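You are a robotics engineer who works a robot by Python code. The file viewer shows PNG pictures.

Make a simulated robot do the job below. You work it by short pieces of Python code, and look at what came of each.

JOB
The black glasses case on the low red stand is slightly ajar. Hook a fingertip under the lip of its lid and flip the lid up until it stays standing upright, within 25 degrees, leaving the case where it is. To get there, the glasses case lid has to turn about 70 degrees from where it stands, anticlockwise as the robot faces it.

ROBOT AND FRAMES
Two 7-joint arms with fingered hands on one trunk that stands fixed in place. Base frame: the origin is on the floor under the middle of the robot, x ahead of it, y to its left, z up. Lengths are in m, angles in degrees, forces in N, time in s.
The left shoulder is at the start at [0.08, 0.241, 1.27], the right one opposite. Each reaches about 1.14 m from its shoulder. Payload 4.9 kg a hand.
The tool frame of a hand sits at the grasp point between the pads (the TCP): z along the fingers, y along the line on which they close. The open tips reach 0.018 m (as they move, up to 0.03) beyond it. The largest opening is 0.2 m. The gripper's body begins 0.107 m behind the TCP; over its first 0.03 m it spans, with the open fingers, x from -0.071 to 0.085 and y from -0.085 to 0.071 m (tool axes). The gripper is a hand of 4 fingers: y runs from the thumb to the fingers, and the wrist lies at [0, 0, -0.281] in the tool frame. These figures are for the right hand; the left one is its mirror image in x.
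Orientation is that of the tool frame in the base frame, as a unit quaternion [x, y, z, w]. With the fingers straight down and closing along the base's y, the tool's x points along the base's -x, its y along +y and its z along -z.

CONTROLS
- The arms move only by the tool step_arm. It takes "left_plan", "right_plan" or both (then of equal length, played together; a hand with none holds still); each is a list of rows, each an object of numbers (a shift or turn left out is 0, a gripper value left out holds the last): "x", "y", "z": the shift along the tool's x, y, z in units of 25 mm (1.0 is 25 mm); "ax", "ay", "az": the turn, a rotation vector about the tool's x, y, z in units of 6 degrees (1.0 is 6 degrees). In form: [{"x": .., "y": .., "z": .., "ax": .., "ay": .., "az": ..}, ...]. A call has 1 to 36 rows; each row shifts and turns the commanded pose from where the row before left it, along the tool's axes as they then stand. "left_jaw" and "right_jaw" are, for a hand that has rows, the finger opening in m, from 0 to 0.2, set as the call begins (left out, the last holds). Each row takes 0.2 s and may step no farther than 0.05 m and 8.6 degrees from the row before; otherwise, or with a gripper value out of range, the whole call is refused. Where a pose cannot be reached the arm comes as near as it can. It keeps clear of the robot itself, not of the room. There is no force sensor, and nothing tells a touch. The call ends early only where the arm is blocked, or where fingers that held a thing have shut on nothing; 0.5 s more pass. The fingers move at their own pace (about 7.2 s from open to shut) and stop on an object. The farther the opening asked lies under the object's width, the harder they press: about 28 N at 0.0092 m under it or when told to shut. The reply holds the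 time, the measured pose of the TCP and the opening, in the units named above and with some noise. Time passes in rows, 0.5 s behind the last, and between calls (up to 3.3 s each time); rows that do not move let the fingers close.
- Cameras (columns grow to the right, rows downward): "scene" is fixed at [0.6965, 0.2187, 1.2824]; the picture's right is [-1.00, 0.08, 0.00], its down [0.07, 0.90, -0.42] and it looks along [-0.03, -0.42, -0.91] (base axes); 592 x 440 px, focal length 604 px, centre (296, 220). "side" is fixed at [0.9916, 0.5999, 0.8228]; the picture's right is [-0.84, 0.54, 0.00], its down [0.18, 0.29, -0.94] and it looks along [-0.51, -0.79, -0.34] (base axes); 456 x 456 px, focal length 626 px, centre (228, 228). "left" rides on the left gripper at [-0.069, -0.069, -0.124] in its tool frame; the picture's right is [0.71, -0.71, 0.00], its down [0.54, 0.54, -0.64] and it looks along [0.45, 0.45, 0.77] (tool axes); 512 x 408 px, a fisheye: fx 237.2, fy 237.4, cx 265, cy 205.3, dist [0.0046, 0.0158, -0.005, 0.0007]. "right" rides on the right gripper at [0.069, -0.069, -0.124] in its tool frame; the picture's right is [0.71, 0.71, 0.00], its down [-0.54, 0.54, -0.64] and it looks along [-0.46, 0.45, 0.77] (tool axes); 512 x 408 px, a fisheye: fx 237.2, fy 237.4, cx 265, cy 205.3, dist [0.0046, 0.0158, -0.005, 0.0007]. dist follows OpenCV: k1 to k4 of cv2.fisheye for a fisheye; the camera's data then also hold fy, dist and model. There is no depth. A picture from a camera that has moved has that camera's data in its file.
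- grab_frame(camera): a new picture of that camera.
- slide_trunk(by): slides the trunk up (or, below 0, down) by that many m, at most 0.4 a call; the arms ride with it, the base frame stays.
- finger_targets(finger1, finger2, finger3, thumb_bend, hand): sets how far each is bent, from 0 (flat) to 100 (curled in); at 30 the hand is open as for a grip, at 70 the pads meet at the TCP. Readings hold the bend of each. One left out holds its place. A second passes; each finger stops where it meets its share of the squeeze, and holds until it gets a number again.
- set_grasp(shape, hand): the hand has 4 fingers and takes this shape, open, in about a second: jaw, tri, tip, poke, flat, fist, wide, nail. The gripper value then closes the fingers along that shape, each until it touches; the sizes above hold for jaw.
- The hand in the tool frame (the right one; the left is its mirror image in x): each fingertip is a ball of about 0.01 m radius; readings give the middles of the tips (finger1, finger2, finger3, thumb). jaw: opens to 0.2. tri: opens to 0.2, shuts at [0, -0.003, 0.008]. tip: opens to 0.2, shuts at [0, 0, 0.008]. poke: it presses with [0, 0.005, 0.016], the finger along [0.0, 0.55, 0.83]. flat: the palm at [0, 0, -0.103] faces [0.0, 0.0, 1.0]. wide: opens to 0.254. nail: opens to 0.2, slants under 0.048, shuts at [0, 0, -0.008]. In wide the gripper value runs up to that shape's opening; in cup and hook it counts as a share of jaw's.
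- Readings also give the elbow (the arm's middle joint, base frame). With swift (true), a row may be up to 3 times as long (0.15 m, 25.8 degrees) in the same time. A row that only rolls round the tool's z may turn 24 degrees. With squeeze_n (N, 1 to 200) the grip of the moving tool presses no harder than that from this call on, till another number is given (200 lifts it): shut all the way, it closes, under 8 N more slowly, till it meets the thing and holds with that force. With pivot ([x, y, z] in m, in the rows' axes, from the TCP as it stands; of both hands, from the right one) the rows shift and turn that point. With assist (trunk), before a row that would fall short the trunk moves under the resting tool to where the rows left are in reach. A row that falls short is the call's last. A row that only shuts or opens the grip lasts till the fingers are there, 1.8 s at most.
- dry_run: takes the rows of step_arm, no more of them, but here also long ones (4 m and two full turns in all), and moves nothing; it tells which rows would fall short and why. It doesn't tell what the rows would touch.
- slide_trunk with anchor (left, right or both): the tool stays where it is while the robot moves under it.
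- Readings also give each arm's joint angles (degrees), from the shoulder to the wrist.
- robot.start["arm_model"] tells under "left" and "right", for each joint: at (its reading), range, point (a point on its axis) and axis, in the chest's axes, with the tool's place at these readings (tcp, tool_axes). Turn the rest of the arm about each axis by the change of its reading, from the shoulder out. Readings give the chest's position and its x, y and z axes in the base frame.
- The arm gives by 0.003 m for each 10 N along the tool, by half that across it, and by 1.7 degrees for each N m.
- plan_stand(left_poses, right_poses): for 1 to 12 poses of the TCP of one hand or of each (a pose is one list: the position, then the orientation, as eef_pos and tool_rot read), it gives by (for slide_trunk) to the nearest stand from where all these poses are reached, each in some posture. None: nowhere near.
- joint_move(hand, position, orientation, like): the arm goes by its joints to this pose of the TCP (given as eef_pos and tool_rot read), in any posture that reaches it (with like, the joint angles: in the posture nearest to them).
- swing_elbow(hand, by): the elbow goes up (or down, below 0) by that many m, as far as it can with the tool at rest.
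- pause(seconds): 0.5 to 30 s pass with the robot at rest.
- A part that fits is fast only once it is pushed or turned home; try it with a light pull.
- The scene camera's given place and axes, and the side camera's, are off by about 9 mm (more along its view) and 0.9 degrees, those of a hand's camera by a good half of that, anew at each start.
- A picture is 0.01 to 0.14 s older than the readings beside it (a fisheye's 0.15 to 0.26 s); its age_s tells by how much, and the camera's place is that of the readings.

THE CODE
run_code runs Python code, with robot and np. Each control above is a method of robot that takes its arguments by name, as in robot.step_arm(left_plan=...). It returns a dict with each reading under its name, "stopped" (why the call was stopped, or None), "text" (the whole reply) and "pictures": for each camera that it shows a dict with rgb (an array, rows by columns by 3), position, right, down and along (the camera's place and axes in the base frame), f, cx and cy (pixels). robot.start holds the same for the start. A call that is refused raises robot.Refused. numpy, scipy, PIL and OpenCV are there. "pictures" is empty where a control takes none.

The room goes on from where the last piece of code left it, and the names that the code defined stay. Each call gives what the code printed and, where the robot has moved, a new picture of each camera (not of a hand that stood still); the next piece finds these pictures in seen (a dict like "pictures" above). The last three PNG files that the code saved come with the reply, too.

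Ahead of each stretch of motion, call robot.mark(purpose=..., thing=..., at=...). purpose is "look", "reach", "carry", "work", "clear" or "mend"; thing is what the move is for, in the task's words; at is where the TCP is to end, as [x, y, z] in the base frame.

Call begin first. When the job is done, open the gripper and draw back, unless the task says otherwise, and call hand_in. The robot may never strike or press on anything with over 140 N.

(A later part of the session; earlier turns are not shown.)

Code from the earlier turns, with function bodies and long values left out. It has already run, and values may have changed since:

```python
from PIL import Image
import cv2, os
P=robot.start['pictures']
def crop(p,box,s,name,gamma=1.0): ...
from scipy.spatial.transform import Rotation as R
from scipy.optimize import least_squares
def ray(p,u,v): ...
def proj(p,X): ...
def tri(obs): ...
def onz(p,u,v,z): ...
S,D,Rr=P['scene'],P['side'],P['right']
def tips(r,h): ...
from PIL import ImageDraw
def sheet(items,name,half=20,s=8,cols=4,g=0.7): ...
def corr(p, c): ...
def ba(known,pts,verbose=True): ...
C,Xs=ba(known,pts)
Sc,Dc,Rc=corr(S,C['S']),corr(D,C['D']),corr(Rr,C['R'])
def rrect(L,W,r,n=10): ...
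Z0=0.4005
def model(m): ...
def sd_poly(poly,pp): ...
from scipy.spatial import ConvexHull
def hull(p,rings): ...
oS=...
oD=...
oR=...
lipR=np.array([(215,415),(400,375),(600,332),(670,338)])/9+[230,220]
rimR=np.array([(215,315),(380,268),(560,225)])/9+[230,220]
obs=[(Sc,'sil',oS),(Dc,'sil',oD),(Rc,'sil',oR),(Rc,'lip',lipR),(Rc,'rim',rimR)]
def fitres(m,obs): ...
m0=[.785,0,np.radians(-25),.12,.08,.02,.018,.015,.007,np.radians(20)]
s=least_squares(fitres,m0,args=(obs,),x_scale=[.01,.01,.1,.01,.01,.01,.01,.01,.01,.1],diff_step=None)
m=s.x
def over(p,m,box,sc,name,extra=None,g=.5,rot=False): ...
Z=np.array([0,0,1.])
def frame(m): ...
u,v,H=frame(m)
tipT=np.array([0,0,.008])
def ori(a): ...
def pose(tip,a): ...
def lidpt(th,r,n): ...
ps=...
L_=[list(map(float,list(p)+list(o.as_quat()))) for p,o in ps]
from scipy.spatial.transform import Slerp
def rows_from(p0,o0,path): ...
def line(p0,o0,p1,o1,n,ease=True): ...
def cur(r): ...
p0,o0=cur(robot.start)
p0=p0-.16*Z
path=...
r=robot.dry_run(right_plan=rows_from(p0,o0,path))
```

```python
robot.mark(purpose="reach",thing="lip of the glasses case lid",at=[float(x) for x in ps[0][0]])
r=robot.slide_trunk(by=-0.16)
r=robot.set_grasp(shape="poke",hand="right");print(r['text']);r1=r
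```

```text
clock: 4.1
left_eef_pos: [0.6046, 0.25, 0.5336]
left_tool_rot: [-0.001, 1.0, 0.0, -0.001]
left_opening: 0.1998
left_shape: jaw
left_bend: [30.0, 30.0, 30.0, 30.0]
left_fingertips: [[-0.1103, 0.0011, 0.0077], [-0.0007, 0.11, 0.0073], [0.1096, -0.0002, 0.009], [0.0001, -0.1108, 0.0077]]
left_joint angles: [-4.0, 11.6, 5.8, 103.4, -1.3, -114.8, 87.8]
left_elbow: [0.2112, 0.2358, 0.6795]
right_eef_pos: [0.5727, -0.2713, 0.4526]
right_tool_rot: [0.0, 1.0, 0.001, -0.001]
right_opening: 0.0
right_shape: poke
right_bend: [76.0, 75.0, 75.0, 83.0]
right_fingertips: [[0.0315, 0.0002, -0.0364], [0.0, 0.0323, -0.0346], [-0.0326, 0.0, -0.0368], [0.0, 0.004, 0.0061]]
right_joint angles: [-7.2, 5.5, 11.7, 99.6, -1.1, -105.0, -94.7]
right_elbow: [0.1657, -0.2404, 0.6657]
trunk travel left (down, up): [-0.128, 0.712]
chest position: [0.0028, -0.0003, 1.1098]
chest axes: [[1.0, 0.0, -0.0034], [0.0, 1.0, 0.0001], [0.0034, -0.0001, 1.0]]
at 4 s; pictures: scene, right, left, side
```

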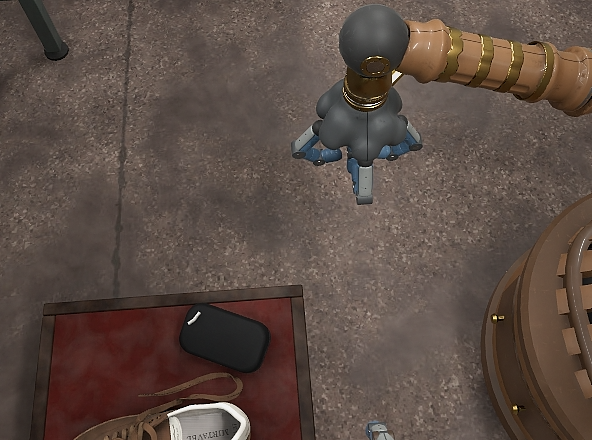

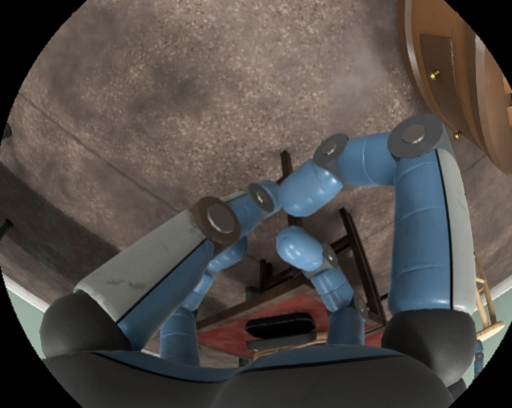

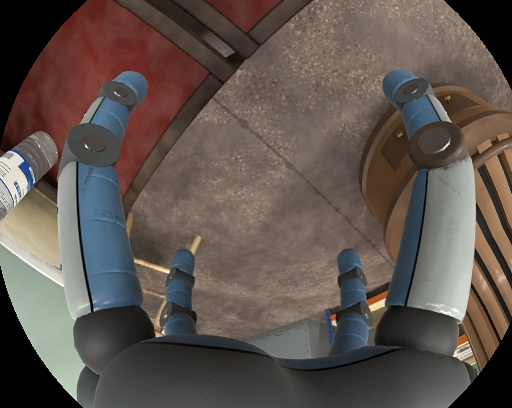

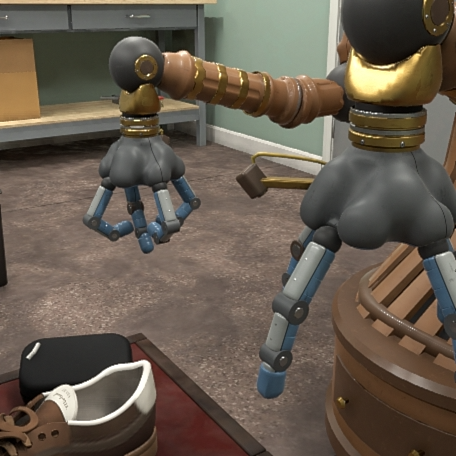

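```python
P1=dict(seen)
R1=corr(P1['right'],C['R'])
over(R1,m,(230,295,335,365),10,'a.png',rot=True)
crop(P1['side'],(70,150,220,270),7,'b.png',.8)
crop(P1['right'],(230,295,335,365),10,'c.png',.5)
T=tips(r1,'right');print(proj(Dc,T),proj(R1,T),proj(Dc,tips(r1,'left')))
```

```text
[[162.58567962 218.23094489]
 [154.27435252 228.44500602]
 [126.29143938 225.34385237]
 [147.45511082 247.23879524]] [[310.65039131 203.26288215]
 [300.94094253 260.46220273]
 [222.60677785 263.49433317]
 [266.76126912 191.32096712]] [[271.39543276 387.12570079]
 [473.10364387 409.01876088]
 [447.87139055 316.33671529]
 [291.14998196 301.35331449]]
at 4 s; pictures: a.png, b.png, c.png
```

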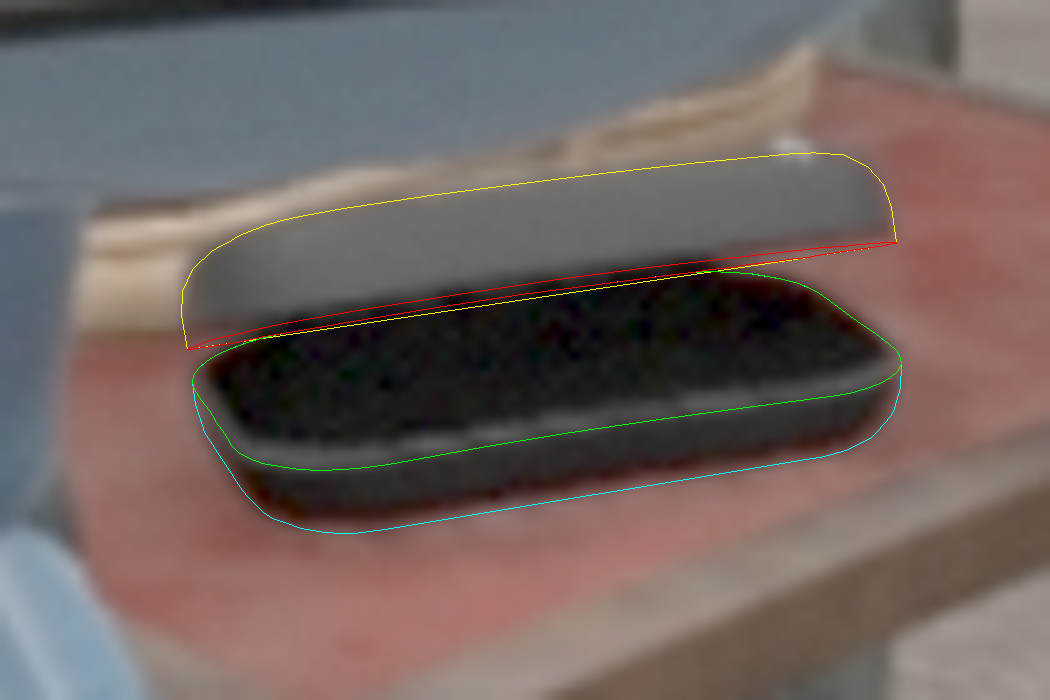

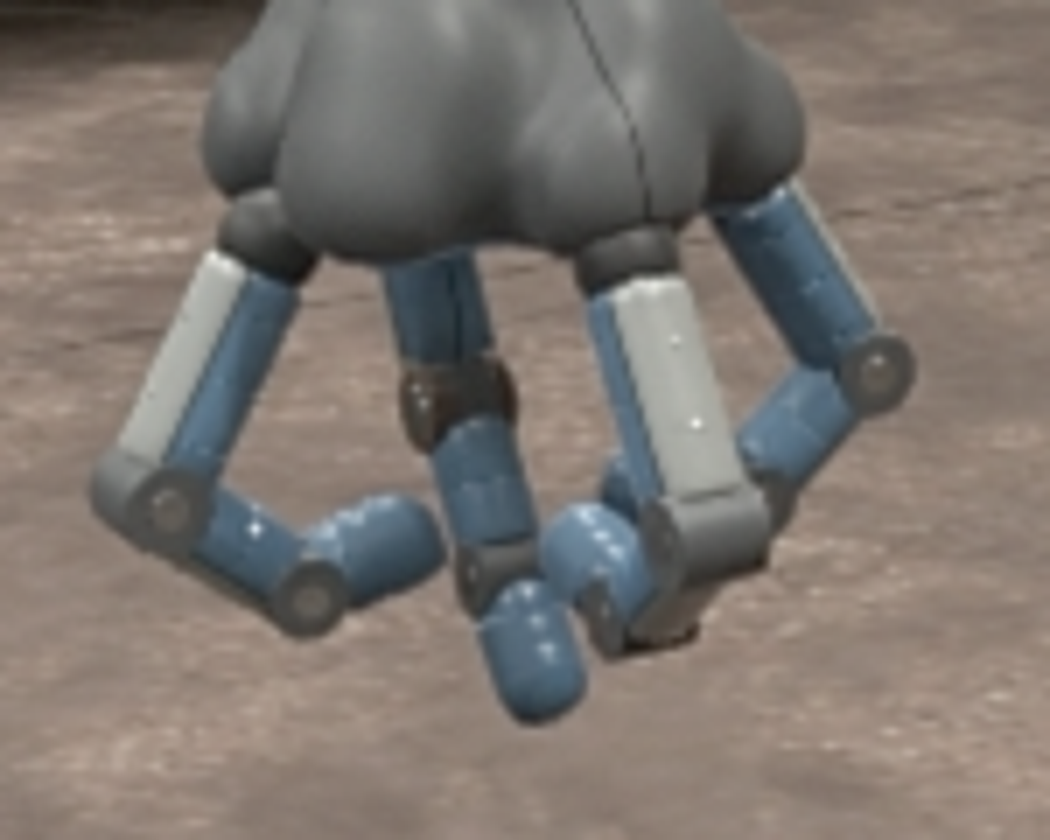

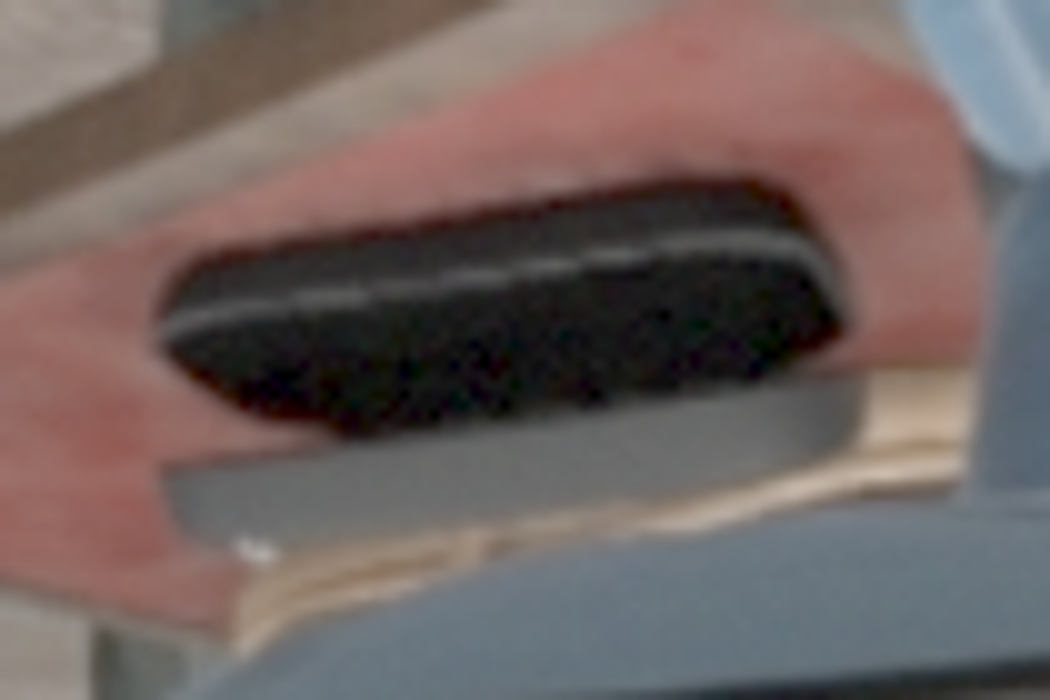

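```python
p1,o1=cur(r1)
def on_tool_plane(p,uu,vv,ax,val):
    o,d=ray(p,uu,vv);o=o1.inv().apply(o-p1);d=o1.inv().apply(d)
    return (o+d*(val-o[ax])/d[ax]).round(4)
for n,(a,b) in dict(f3pip=(168,510),f3dip=(310,600),f1pip=(877,372)).items():
    print(n,on_tool_plane(Dc,70+a/7,150+b/7,1,.012))
print('f3tip',on_tool_plane(Dc,70+397/7,150+541/7,1,0),'f3base',on_tool_plane(Dc,70+268/7,150+235/7,1,0))
print('thumb tip',tri([(Dc,70+537/7,150+677/7),(R1,266.8,191.3)]),T[3])
for n,(a,b,c,d) in dict(thpip=(458,400,215,220),thdip=(497,580,258,198)).items():
    X,e=tri([(Dc,70+a/7,150+b/7),(R1,c,d)]);print(n,o1.inv().apply(X-p1).round(4),e)
print('thumb caps',on_tool_plane(R1,221,219,0,.012),on_tool_plane(R1,261,197,0,.011))
print('f1 caps',on_tool_plane(R1,416,135,1,-.012),on_tool_plane(R1,331,151,1,-.011))
crop(P1['right'],(150,100,400,320),4,'c.png',.8)
```

```text
f3pip [-0.0896  0.012  -0.0556]
f3dip [-0.0588  0.012  -0.0285]
f1pip [ 0.0867  0.012  -0.0554]
f3tip [-0.0321  0.     -0.0335] f3base [-0.0575  0.     -0.1089]
thumb tip (array([ 0.5729, -0.2679,  0.4472]), [0.0007, 0.0007]) [ 0.57268781 -0.26728781  0.44650802]
thpip [ 0.002  -0.0316 -0.051 ] [0.003, 0.003]
thdip [-0.0001 -0.0083 -0.0141] [0.004, 0.004]
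thumb caps [ 0.012  -0.0318 -0.0561] [ 0.011  -0.0113 -0.0237]
f1 caps [ 0.0816 -0.012  -0.0562] [ 0.053  -0.011  -0.0298]
at 4 s; pictures: c.png
```

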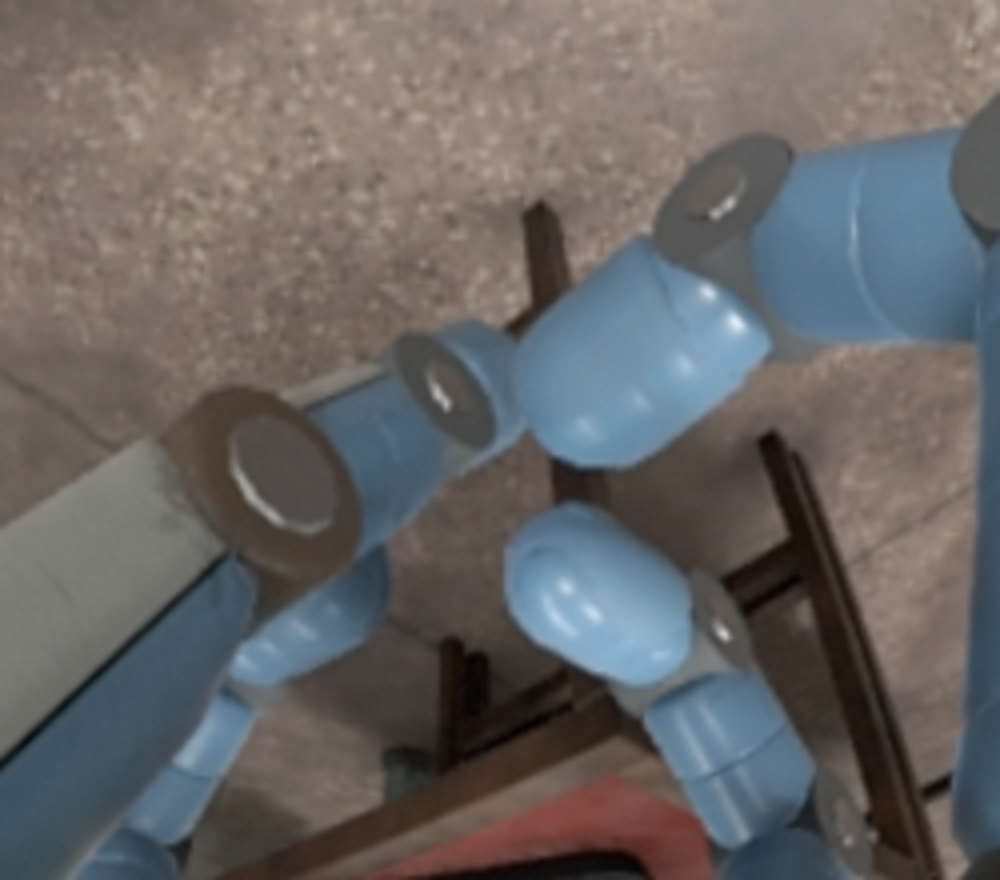

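```python
tipT=np.array([0,.004,.0061])
def chain(pts,n=6): return np.vstack([np.linspace(a,b,n) for a,b in zip(pts[:-1],pts[1:])])
F=[(.057,-.109),(.087,-.055),(.057,-.028),(.032,-.036)]
oth=np.vstack([chain(np.array([(a,0,b) for a,b in F])),chain(np.array([(-a,0,b) for a,b in F])),chain(np.array([(0,a,b) for a,b in F]))])
thb=chain(np.array([(0,-.057,-.109),(0,-.031,-.053),(0,-.010,-.018),tipT]))
def clr(th,rr,n,a):
    mm=m.copy();mm[9]=np.radians(th);b,l=model(mm)
    l=np.vstack([chain(np.vstack([q,q[:1]]),5) for q in l])
    p,o=pose(lidpt(th,rr,n),a)
    O=o.apply(oth)+p;Tt=o.apply(thb)+p;cam=o.apply([.069,-.069,-.124])+p
    d=lambda A:np.linalg.norm(A[:,None]-l[None],axis=2).min()
    return np.round([d(O)-.011,d(Tt[:-3])-.0105,d(Tt[-1:])-.0105,cam[2],Tt[:,2].min()],4)
for th,rr,n,a in [(21,.069,-.012,52),(21,.069,-.012,46),(21,.069,-.012,42),(55,.068,-.01,46),(55,.068,-.01,32),(92,.067,-.009,46),(92,.067,-.009,30),(92,.067,-.009,20),(92,.062,-.002,20)]:
    print(th,rr,a,clr(th,rr,n,a))
```

```text
21 0.069 52 [0.0163 0.0057 0.0027 0.4874 0.4299]
21 0.069 46 [0.018  0.0069 0.0027 0.4727 0.4299]
21 0.069 42 [0.0193 0.0078 0.0027 0.4627 0.4299]
55 0.068 46 [0.0242 0.011  0.0015 0.5092 0.4663]
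55 0.068 32 [0.0268 0.0131 0.0015 0.4733 0.4663]
92 0.067 46 [0.0293 0.015  0.0013 0.5265 0.4836]
92 0.067 30 [0.0312 0.0165 0.0013 0.4854 0.4828]
92 0.067 20 [0.032  0.0172 0.0013 0.4595 0.4656]
92 0.062 20 [0.0247 0.0139 0.0023 0.4543 0.4604]
at 4 s; pictures: none, as the robot has not moved
```

```python
A0=48
ins=lidpt(21,.069,-.012)
fd=np.cos(np.radians(14))*v-np.sin(np.radians(14))*Z
pre=pose(ins-.038*fd,A0)
p0,o0=cur(r1)
path=line(p0,o0,*pre,12)
rows=rows_from(p0,o0,path)
print(robot.dry_run(right_plan=rows)['text'])
robot.mark(purpose="reach",thing="lip of the glasses case lid",at=[float(x) for x in pre[0]])
r2=robot.step_arm(right_plan=rows);print(r2['text']);print(pre[0],pre[1].as_quat(),tips(r2,'right')[3])
```

```text
every row is in reach
right fingertips at the last pose, as now bent (base frame): [[0.719, -0.096, 0.468], [0.757, -0.086, 0.489], [0.778, -0.122, 0.468], [0.76, -0.08, 0.44]]
clock: 7.6
left_eef_pos: [0.6046, 0.2501, 0.5335]
left_tool_rot: [-0.001, 1.0, 0.0, -0.001]
left_opening: 0.1998
left_shape: jaw
left_bend: [30.0, 30.0, 30.0, 30.0]
left_fingertips: [[-0.1103, 0.0011, 0.0077], [-0.0007, 0.11, 0.0073], [0.1096, -0.0002, 0.009], [0.0001, -0.1108, 0.0077]]
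left_joint angles: [-4.0, 11.6, 5.8, 103.4, -1.3, -114.9, 87.8]
left_elbow: [0.2112, 0.2358, 0.6795]
right_eef_pos: [0.7582, -0.0859, 0.4415]
right_tool_rot: [0.189, 0.915, 0.35, 0.074]
right_opening: 0.0
right_shape: poke
right_bend: [75.0, 75.0, 75.0, 81.0]
right_fingertips: [[0.033, -0.0001, -0.0393], [-0.0002, 0.0344, -0.0394], [-0.034, -0.0004, -0.038], [-0.0003, 0.0002, 0.0082]]
right_joint angles: [-11.0, 20.3, 18.5, 69.4, 34.4, -77.6, -78.2]
right_elbow: [0.2679, -0.2152, 0.7075]
right joints allow a turn about the tool's z of: [310.0, -100.0]
trunk travel left (down, up): [-0.128, 0.712]
chest position: [0.0041, -0.0008, 1.1093]
chest axes: [[1.0, 0.0, -0.0039], [0.0, 1.0, -0.0001], [0.0039, 0.0001, 1.0]]
[ 0.75649637 -0.08608081  0.44090029] [0.18900759 0.91424753 0.35094675 0.07255322] [ 0.76072735 -0.08086432  0.43553138]
at 8 s; pictures: scene, right, side
```

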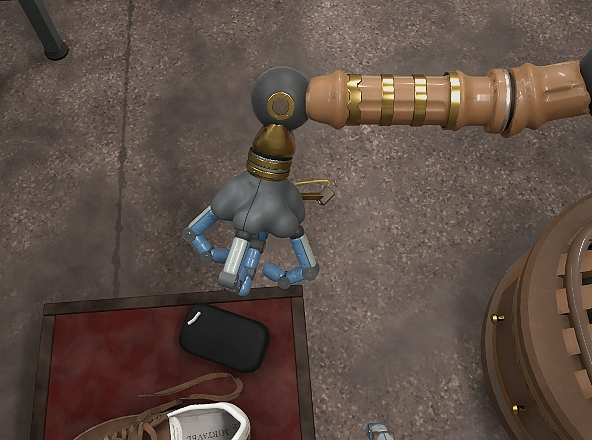

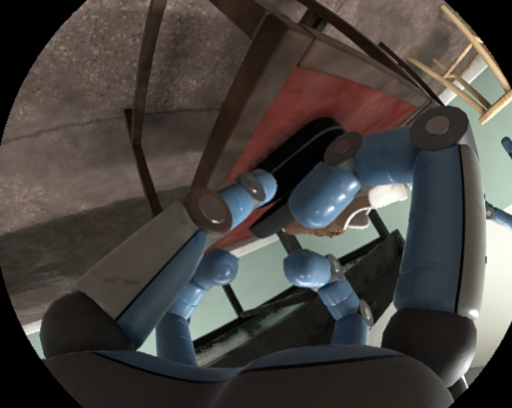

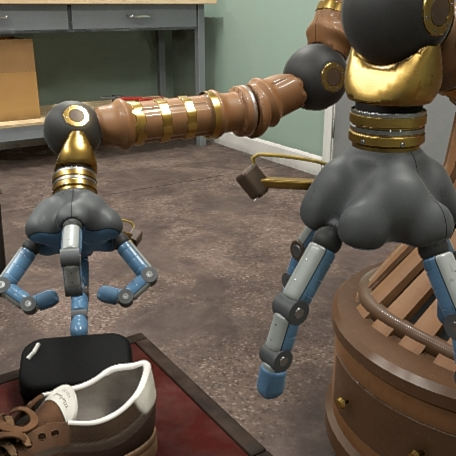

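```python
P2=dict(seen);tipT=np.array([0,0,.0082])
R2=corr(P2['right'],C['R']);T=tips(r2,'right')
over(R2,m,(200,90,370,260),6,'a.png',T,rot=True)
over(corr(P2['scene'],C['S']),m,(165,235,325,385),6,'b.png',T,g=.7)
over(corr(P2['side'],C['D']),m,(0,270,160,420),6,'c.png',T,g=.7)
```

```text
at 8 s; pictures: a.png, b.png, c.png
```

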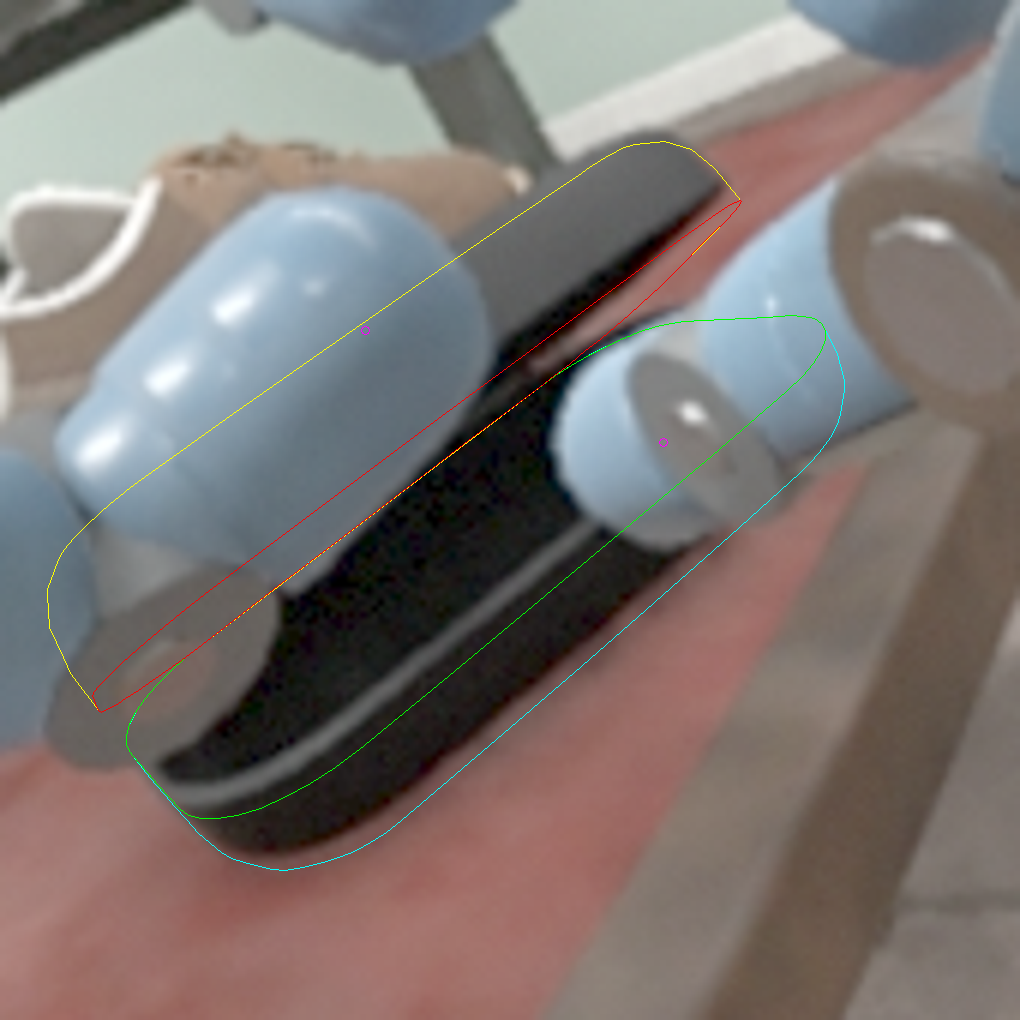

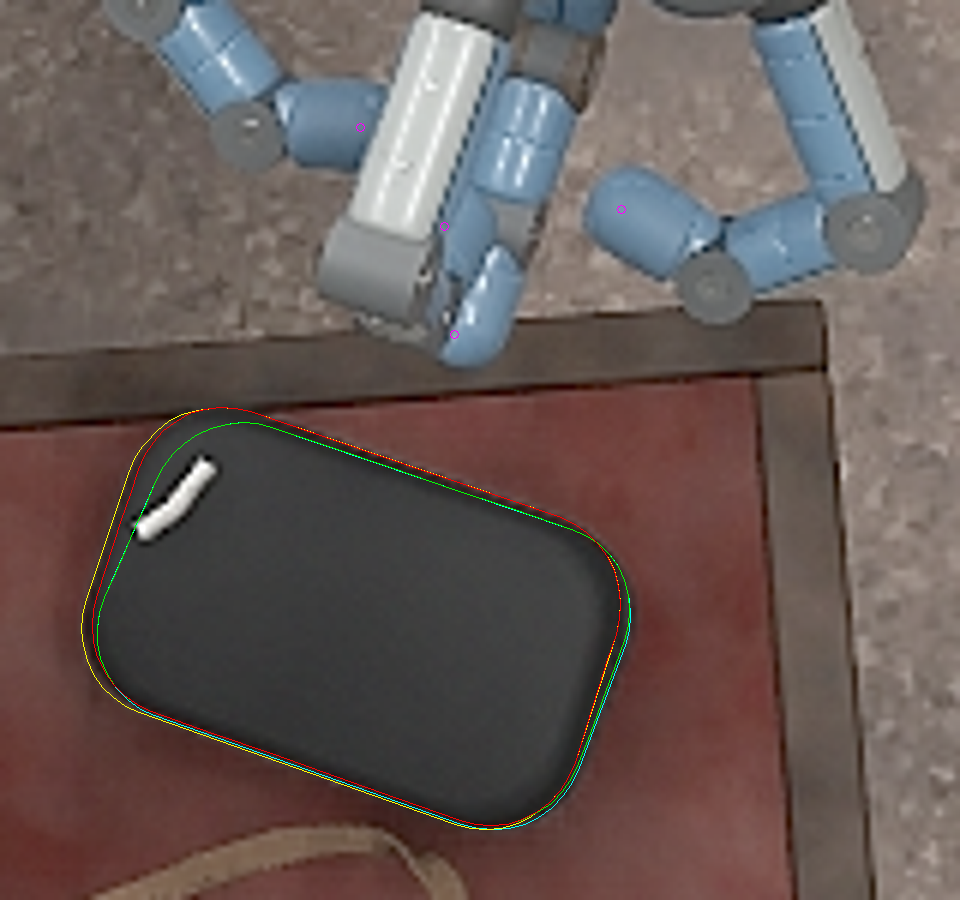

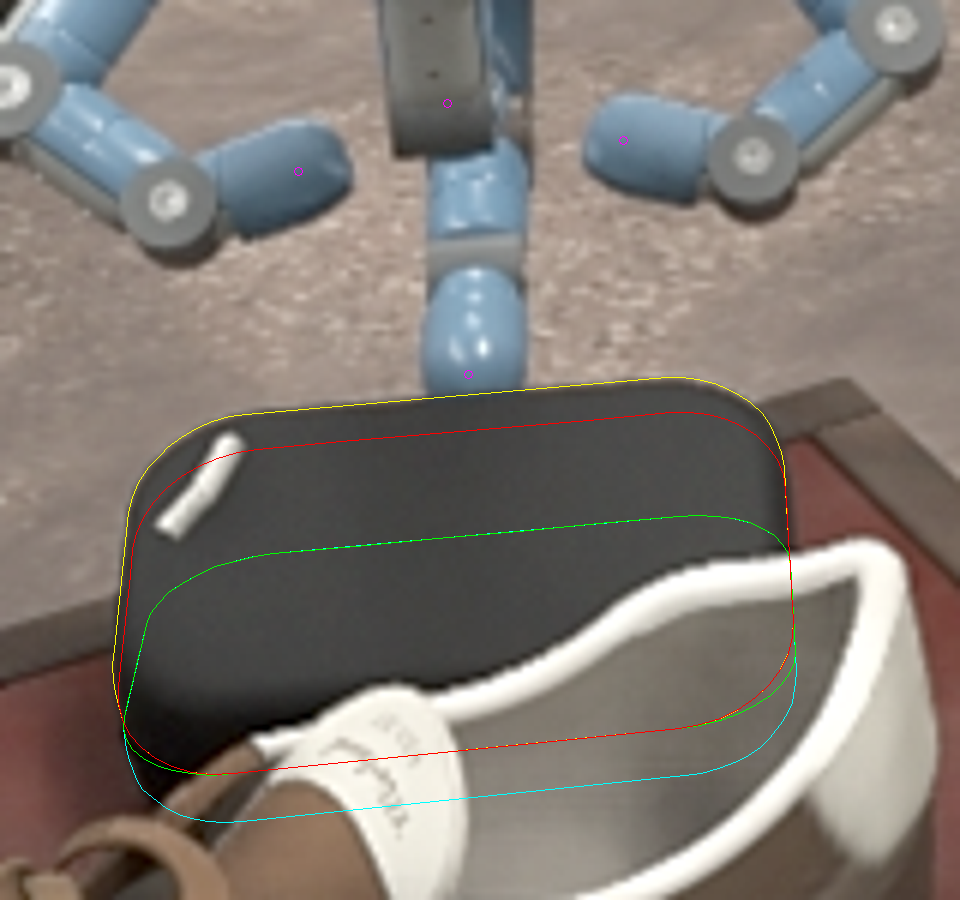

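```python
def model(m):
    cx,cy,psi,L,W,rc,hb,hl,re,th=m[:10];e=m[10] if len(m)>10 else 0;g=m[11] if len(m)>10 else 0
    Rz=R.from_euler('z',psi).as_matrix();o=np.array([cx,cy,Z0])
    def ring(ins,z): 
        q=rrect(L-2*ins,W-2*ins,max(rc-ins,.001));return np.c_[q,np.full(len(q),z)]
    A=np.linspace(0,np.pi/2,5)
    base=[ring(0,hb)]+[ring(re*(1-np.cos(a)),re-re*np.sin(a)) for a in A]
    lid=[ring(0,hb+g)]+[ring(re*(1-np.cos(a)),hb+g+hl-re+re*np.sin(a)) for a in A]
    h=np.array([0,W/2+e,hb+g/2]);Rx=R.from_euler('x',-th).as_matrix()
    lid=[(q-h)@Rx.T+h for q in lid]
    return [q@Rz.T+o for q in base],[q@Rz.T+o for q in lid]
f2=lambda a:np.array([370,260])-np.array(a)/6
f1=lambda a:np.array([335,365])-np.array(a)/10
obs2=obs+[(R2,'rim',f2([(210,806),(270,790),(330,752),(450,657),(595,537)])),(R2,'lip',f2([(500,345),(600,270),(715,185)])),
(R2,'sil',f2([(460,243),(560,172),(650,128),(700,152),(275,853),(350,825),(500,700),(620,605)])),
(R1,'rim',f1([(320,465),(550,432),(800,393)])),(R1,'lip',f1([(300,318),(550,280),(800,243)])),
(R1,'sil',f1([(340,525),(600,487),(820,450),(895,370),(200,380),(190,290),(300,215),(550,178),(800,150),(885,200)]))]
def fr(x): return np.r_[fitres(x,obs2),(x[10]-.003)/.002,(x[11]-.001)/.001]
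s=least_squares(fr,np.r_[m[:10],.003,.001],x_scale=[.01,.01,.1,.01,.01,.01,.01,.01,.01,.1,.01,.01])
m2=s.x;print(m2.round(4),np.degrees(m2[[2,9]]),s.fun.round(1))
over(R2,m2,(200,90,370,260),6,'a.png',T,rot=True)
```

```text
[ 7.869e-01 -1.630e-02 -4.090e-01  1.230e-01  7.500e-02  2.070e-02
  1.740e-02  1.740e-02  1.630e-02  3.580e-01  2.300e-03  5.000e-04] [-23.43412444  20.51055487] [-0.6 -0.5 -0.1 -0.3 -0.5 -0.9 -0.3  0.3  0.2 -0.4  0.2  0.3  1.1  0.7
  0.9  0.4 -0.   0.4  0.3 -0.   0.2 -0.3 -0.2  2.1  0.5 -0.2 -0.5  0.1
  0.2 -0.8  0.3  0.3  0.4  0.2 -0.4 -0.2 -0.5  0.  -0.5 -0.5  0.8 -0.4
  1.5  1.3  0.9  0.6  0.7  1.4  1.2 -0.7 -0.2 -0.4 -0.1 -0.1  0.1  0.4
  0.8 -0.   0.5  1.9  0.2 -0.3 -1.8 -2.2 -1.2  0.4  0.5  0.2  0.3  0.5
 -0.   0.1  0.3  0.2 -0.6 -0.8 -0.4 -1.  -1.  -0.7 -0.6  3.1 -0.3 -0.5]
at 8 s; pictures: a.png
```

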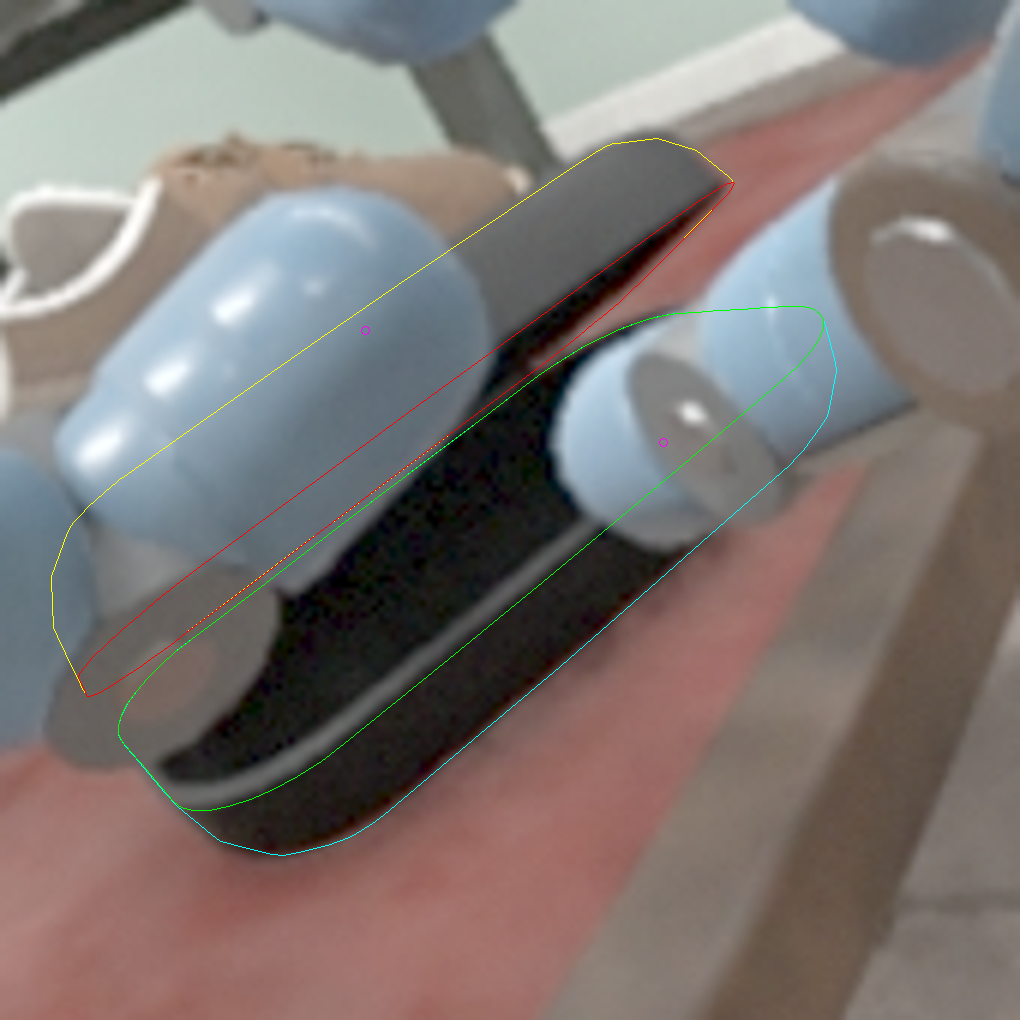

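```python
m=m2;u,v,H=frame(m);H=H+v*m[10]+Z*m[11]/2
def arc(th):
    k=(th-20.5)/(92-20.5)
    return pose(lidpt(th,.0705-.002*k,-.012+.003*min(1,3*k)),A0-24*k)
p0,o0=cur(r2)
path=line(p0,o0,*arc(20.5),6)+[arc(t) for t in np.linspace(20.5,55,10)[1:]]
robot.mark(purpose="work",thing="glasses case lid",at=[float(x) for x in arc(92)[0]])
r3=robot.step_arm(right_plan=rows_from(p0,o0,path));print(r3['text']);print(path[-1][0],tips(r3,'right')[3])
def show(r,th):
    Q=r['pictures'];mm=m.copy();mm[9]=np.radians(th);T=tips(r,'right')
    over(corr(Q['right'],C['R']),mm,(170,70,400,290),4,'a.png',T,rot=True)
    over(corr(Q['scene'],C['S']),mm,(150,255,310,405),6,'b.png',T,g=.5)
    over(corr(Q['side'],C['D']),mm,(0,270,160,420),6,'c.png',T,g=.6)
show(r3,55)
```

```text
clock: 11.1
left_eef_pos: [0.6047, 0.2501, 0.5335]
left_tool_rot: [-0.001, 1.0, 0.0, -0.001]
left_opening: 0.1998
left_shape: jaw
left_bend: [30.0, 30.0, 30.0, 30.0]
left_fingertips: [[-0.1103, 0.0011, 0.0077], [-0.0007, 0.11, 0.0073], [0.1096, -0.0002, 0.009], [0.0001, -0.1108, 0.0077]]
left_joint angles: [-4.0, 11.6, 5.8, 103.5, -1.3, -114.9, 87.8]
left_elbow: [0.2112, 0.2358, 0.6795]
right_eef_pos: [0.7804, -0.03, 0.4748]
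right_tool_rot: [0.18, 0.873, 0.444, 0.09]
right_opening: 0.0
right_shape: poke
right_bend: [75.0, 75.0, 75.0, 80.0]
right_fingertips: [[0.033, -0.0001, -0.0393], [-0.0002, 0.0344, -0.0394], [-0.034, -0.0004, -0.038], [-0.0003, 0.0002, 0.0082]]
right_joint angles: [-13.2, 21.9, 19.9, 65.9, 45.9, -73.2, -81.8]
right_elbow: [0.2779, -0.2053, 0.708]
right joints allow a turn about the tool's z of: [310.0, -90.0]
trunk travel left (down, up): [-0.128, 0.712]
chest position: [0.0042, -0.0007, 1.1093]
chest axes: [[1.0, 0.0, -0.004], [0.0, 1.0, -0.0002], [0.004, 0.0002, 1.0]]
[ 0.78133075 -0.02913674  0.47479957] [ 0.78332242 -0.02391754  0.47012741]
Traceback (most recent call last):
  File "code15", line 15, in <module>
    show(r3,55)
    ~~~~^^^^^^^
  File "code15", line 12, in show
    over(corr(Q['right'],C['R']),mm,(170,70,400,290),4,'a.png',T,rot=True)
              ~^^^^^^^^^
KeyError: 'right'
at 11 s; pictures: scene, right, side
```

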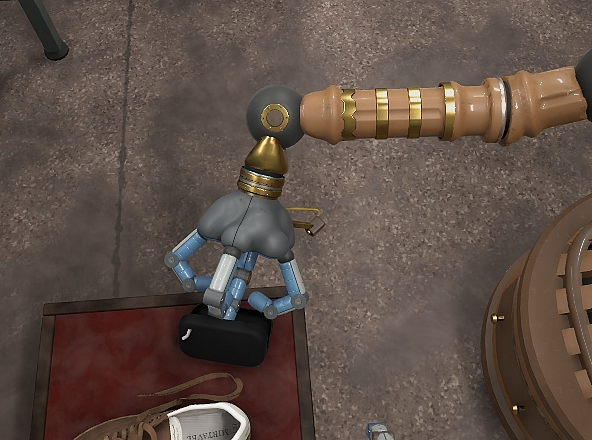

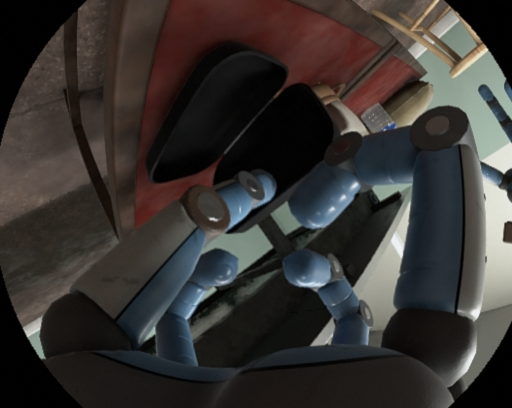

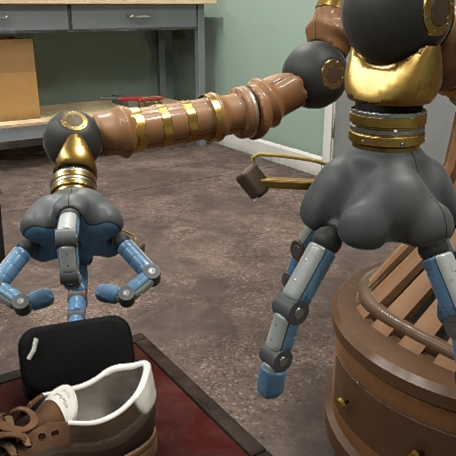

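```python
def show(Q,r,th,box=(130,30,370,270)):
    mm=m.copy();mm[9]=np.radians(th);T=tips(r,'right')
    over(corr(Q['right'],C['R']),mm,box,4,'a.png',T,rot=True)
    over(corr(Q['scene'],C['S']),mm,(150,255,310,405),6,'b.png',T,g=.5)
    over(corr(Q['side'],C['D']),mm,(0,270,160,420),6,'c.png',T,g=.6)
P3=dict(seen);show(P3,r3,55)
```

```text
at 11 s; pictures: a.png, b.png, c.png
```

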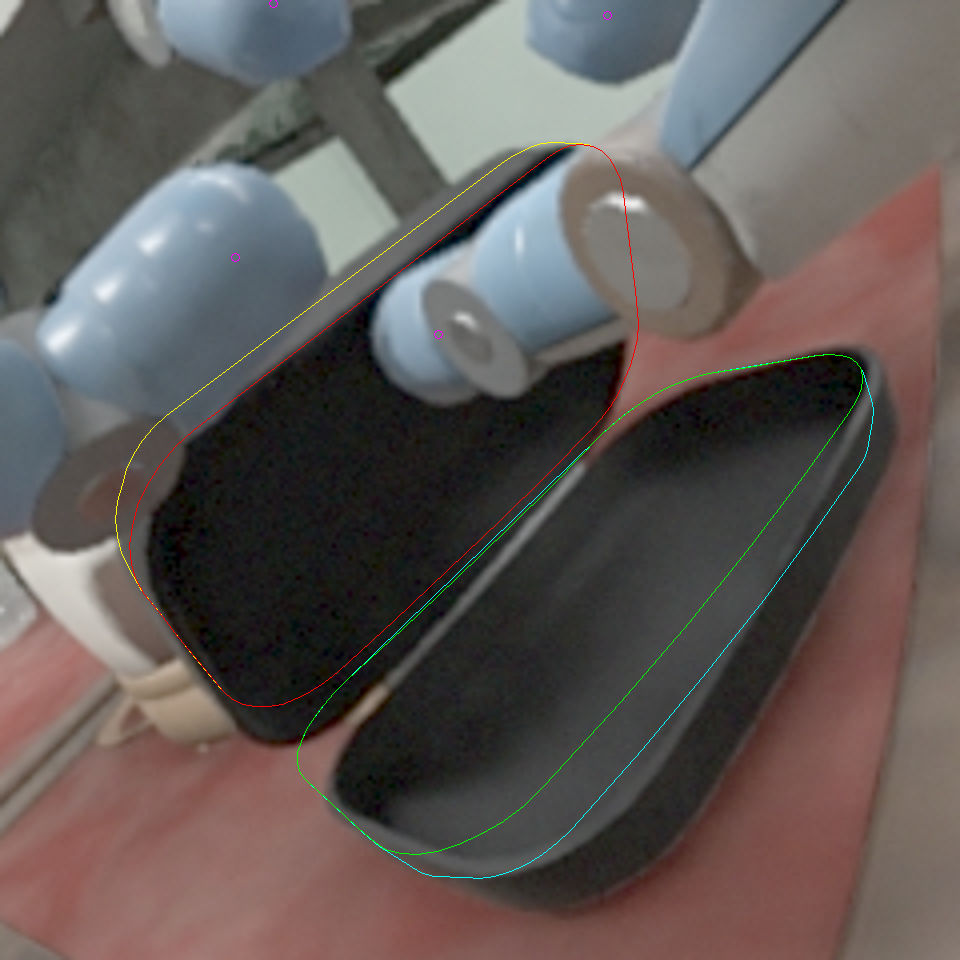

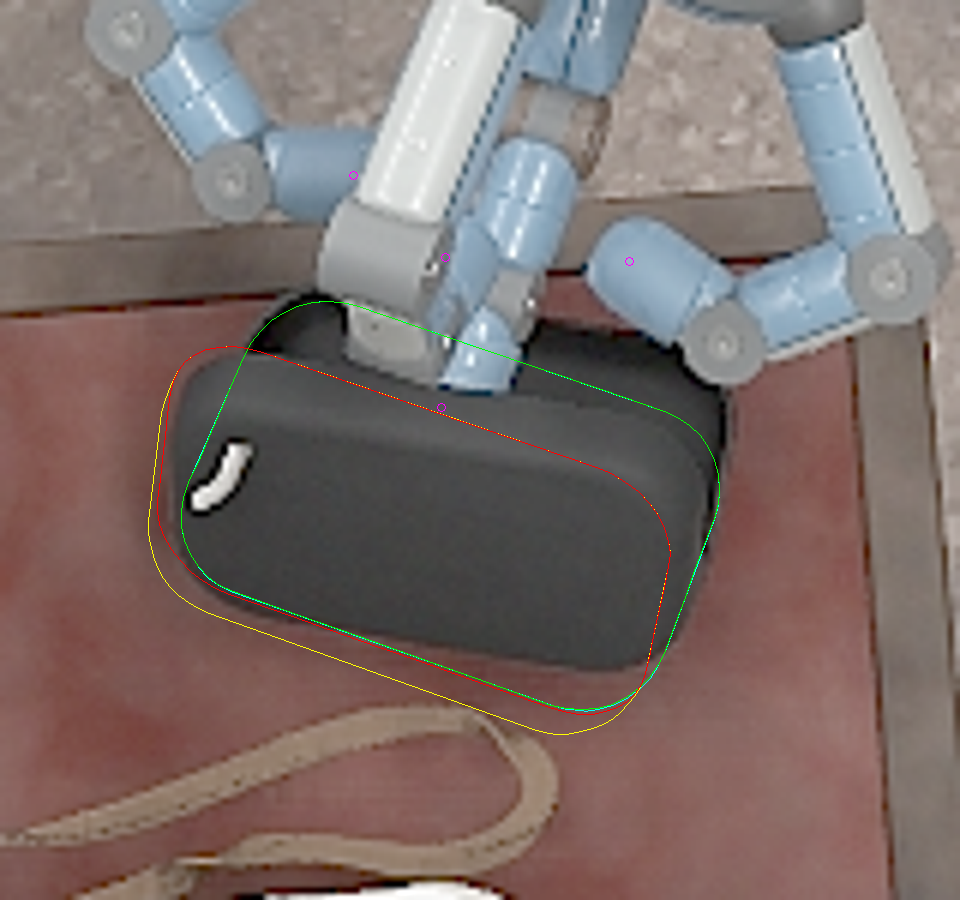

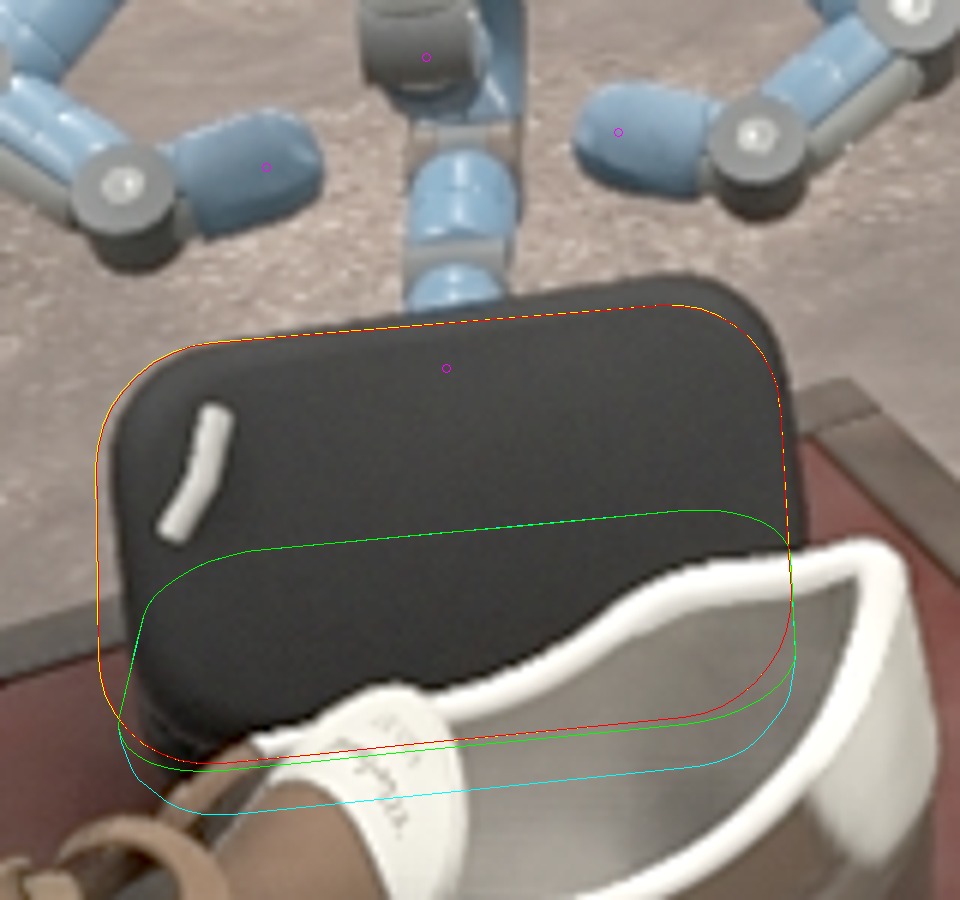

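```python
model0=model
def model(m):
    b,l=model0(m[:12])
    if len(m)>12:
        uu=np.array([np.cos(m[2]),np.sin(m[2]),0]);vv=np.cross(Z,uu);c=np.array([m[0],m[1],Z0])
        Q=R.from_rotvec(-uu*m[12]+vv*m[13]);f=lambda q:Q.apply(q-c)+c+Z*m[14]
        b=[f(q) for q in b];l=[f(q) for q in l]
    return b,l
R3=corr(P3['right'],C['R'])
f3=lambda a:np.array([370,270])-np.array(a)/4
fS=lambda a:np.array([150,255])+np.array(a)/6
fD=lambda a:np.array([0,270])+np.array(a)/6
obs3=[(R3,'rim',f3([(400,680),(500,556),(590,458),(700,385),(860,347),(882,400),(800,555),(700,705),(620,825),(500,877),(400,858),(328,790)])),
(R3,'sil',f3([(560,910),(660,865),(780,690),(870,510)])),
(R3,'lip',f3([(280,744),(350,705),(600,430),(625,350),(200,670),(140,560),(180,452),(300,355),(400,275),(530,170)])),
(Sc,'sil',fS([(165,480),(175,395),(215,355),(250,335),(310,293),(600,330),(680,345),(728,420),(712,550),(680,635),(610,670),(450,645),(260,612),(185,565)])),
(Dc,'sil',fD([(110,460),(135,385),(200,345),(380,316),(600,283),(680,272),(760,305),(790,400),(808,520),(122,600)]))]
def fitpose(obs,x0,full=False):
    def mk(x):
        mm=m[:12].copy();mm[[0,1,2,9]]=x[:4];return np.r_[mm,x[4:]]
    s=least_squares(lambda x:fitres(mk(x),obs)[:-1],np.r_[x0,[0,0,0] if full else []],x_scale=[.01,.01,.1,.1]+([.1,.1,.01] if full else []))
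    print(s.x.round(4),np.degrees(s.x[2:6]).round(1),'rms',np.sqrt((s.fun**2).mean()).round(2));return mk(s.x)
m3=fitpose(obs3,[.783,-.027,np.radians(-13),np.radians(55)])
m3f=fitpose(obs3,m3[[0,1,2,9]],True)
T=tips(r3,'right')
over(R3,m3f,(130,30,370,270),4,'a.png',T,rot=True);over(Sc,m3f,(150,255,310,405),6,'x.png',T)
os.remove('x.png')
over(corr(P3['scene'],C['S']),m3f,(150,255,310,405),6,'b.png',T);over(corr(P3['side'],C['D']),m3f,(0,270,160,420),6,'c.png',T)
for mm in (m3,m3f):
    b,l=model(mm);q=l[0];c=q.mean(0);U,Sv,Vt=np.linalg.svd(q-c);print('tip in lid frame',(Vt@(T[3]-c)).round(4),Vt.round(2))
```

```text
[ 0.7823 -0.0266 -0.2494  0.9855] [-14.3  56.5] rms 1.29
[ 0.783  -0.0255 -0.2531  1.0114 -0.0111  0.0014 -0.0013] [-14.5  58.   -0.6   0.1] rms 1.08
tip in lid frame [-0.0003 -0.0239  0.0023] [[-0.97  0.25  0.  ]
 [ 0.14  0.54 -0.83]
 [-0.21 -0.81 -0.55]]
tip in lid frame [ 0.0002 -0.0252 -0.0037] [[-0.97  0.25  0.  ]
 [ 0.13  0.52 -0.84]
 [ 0.21  0.81  0.54]]
at 11 s; pictures: a.png, b.png, c.png
```

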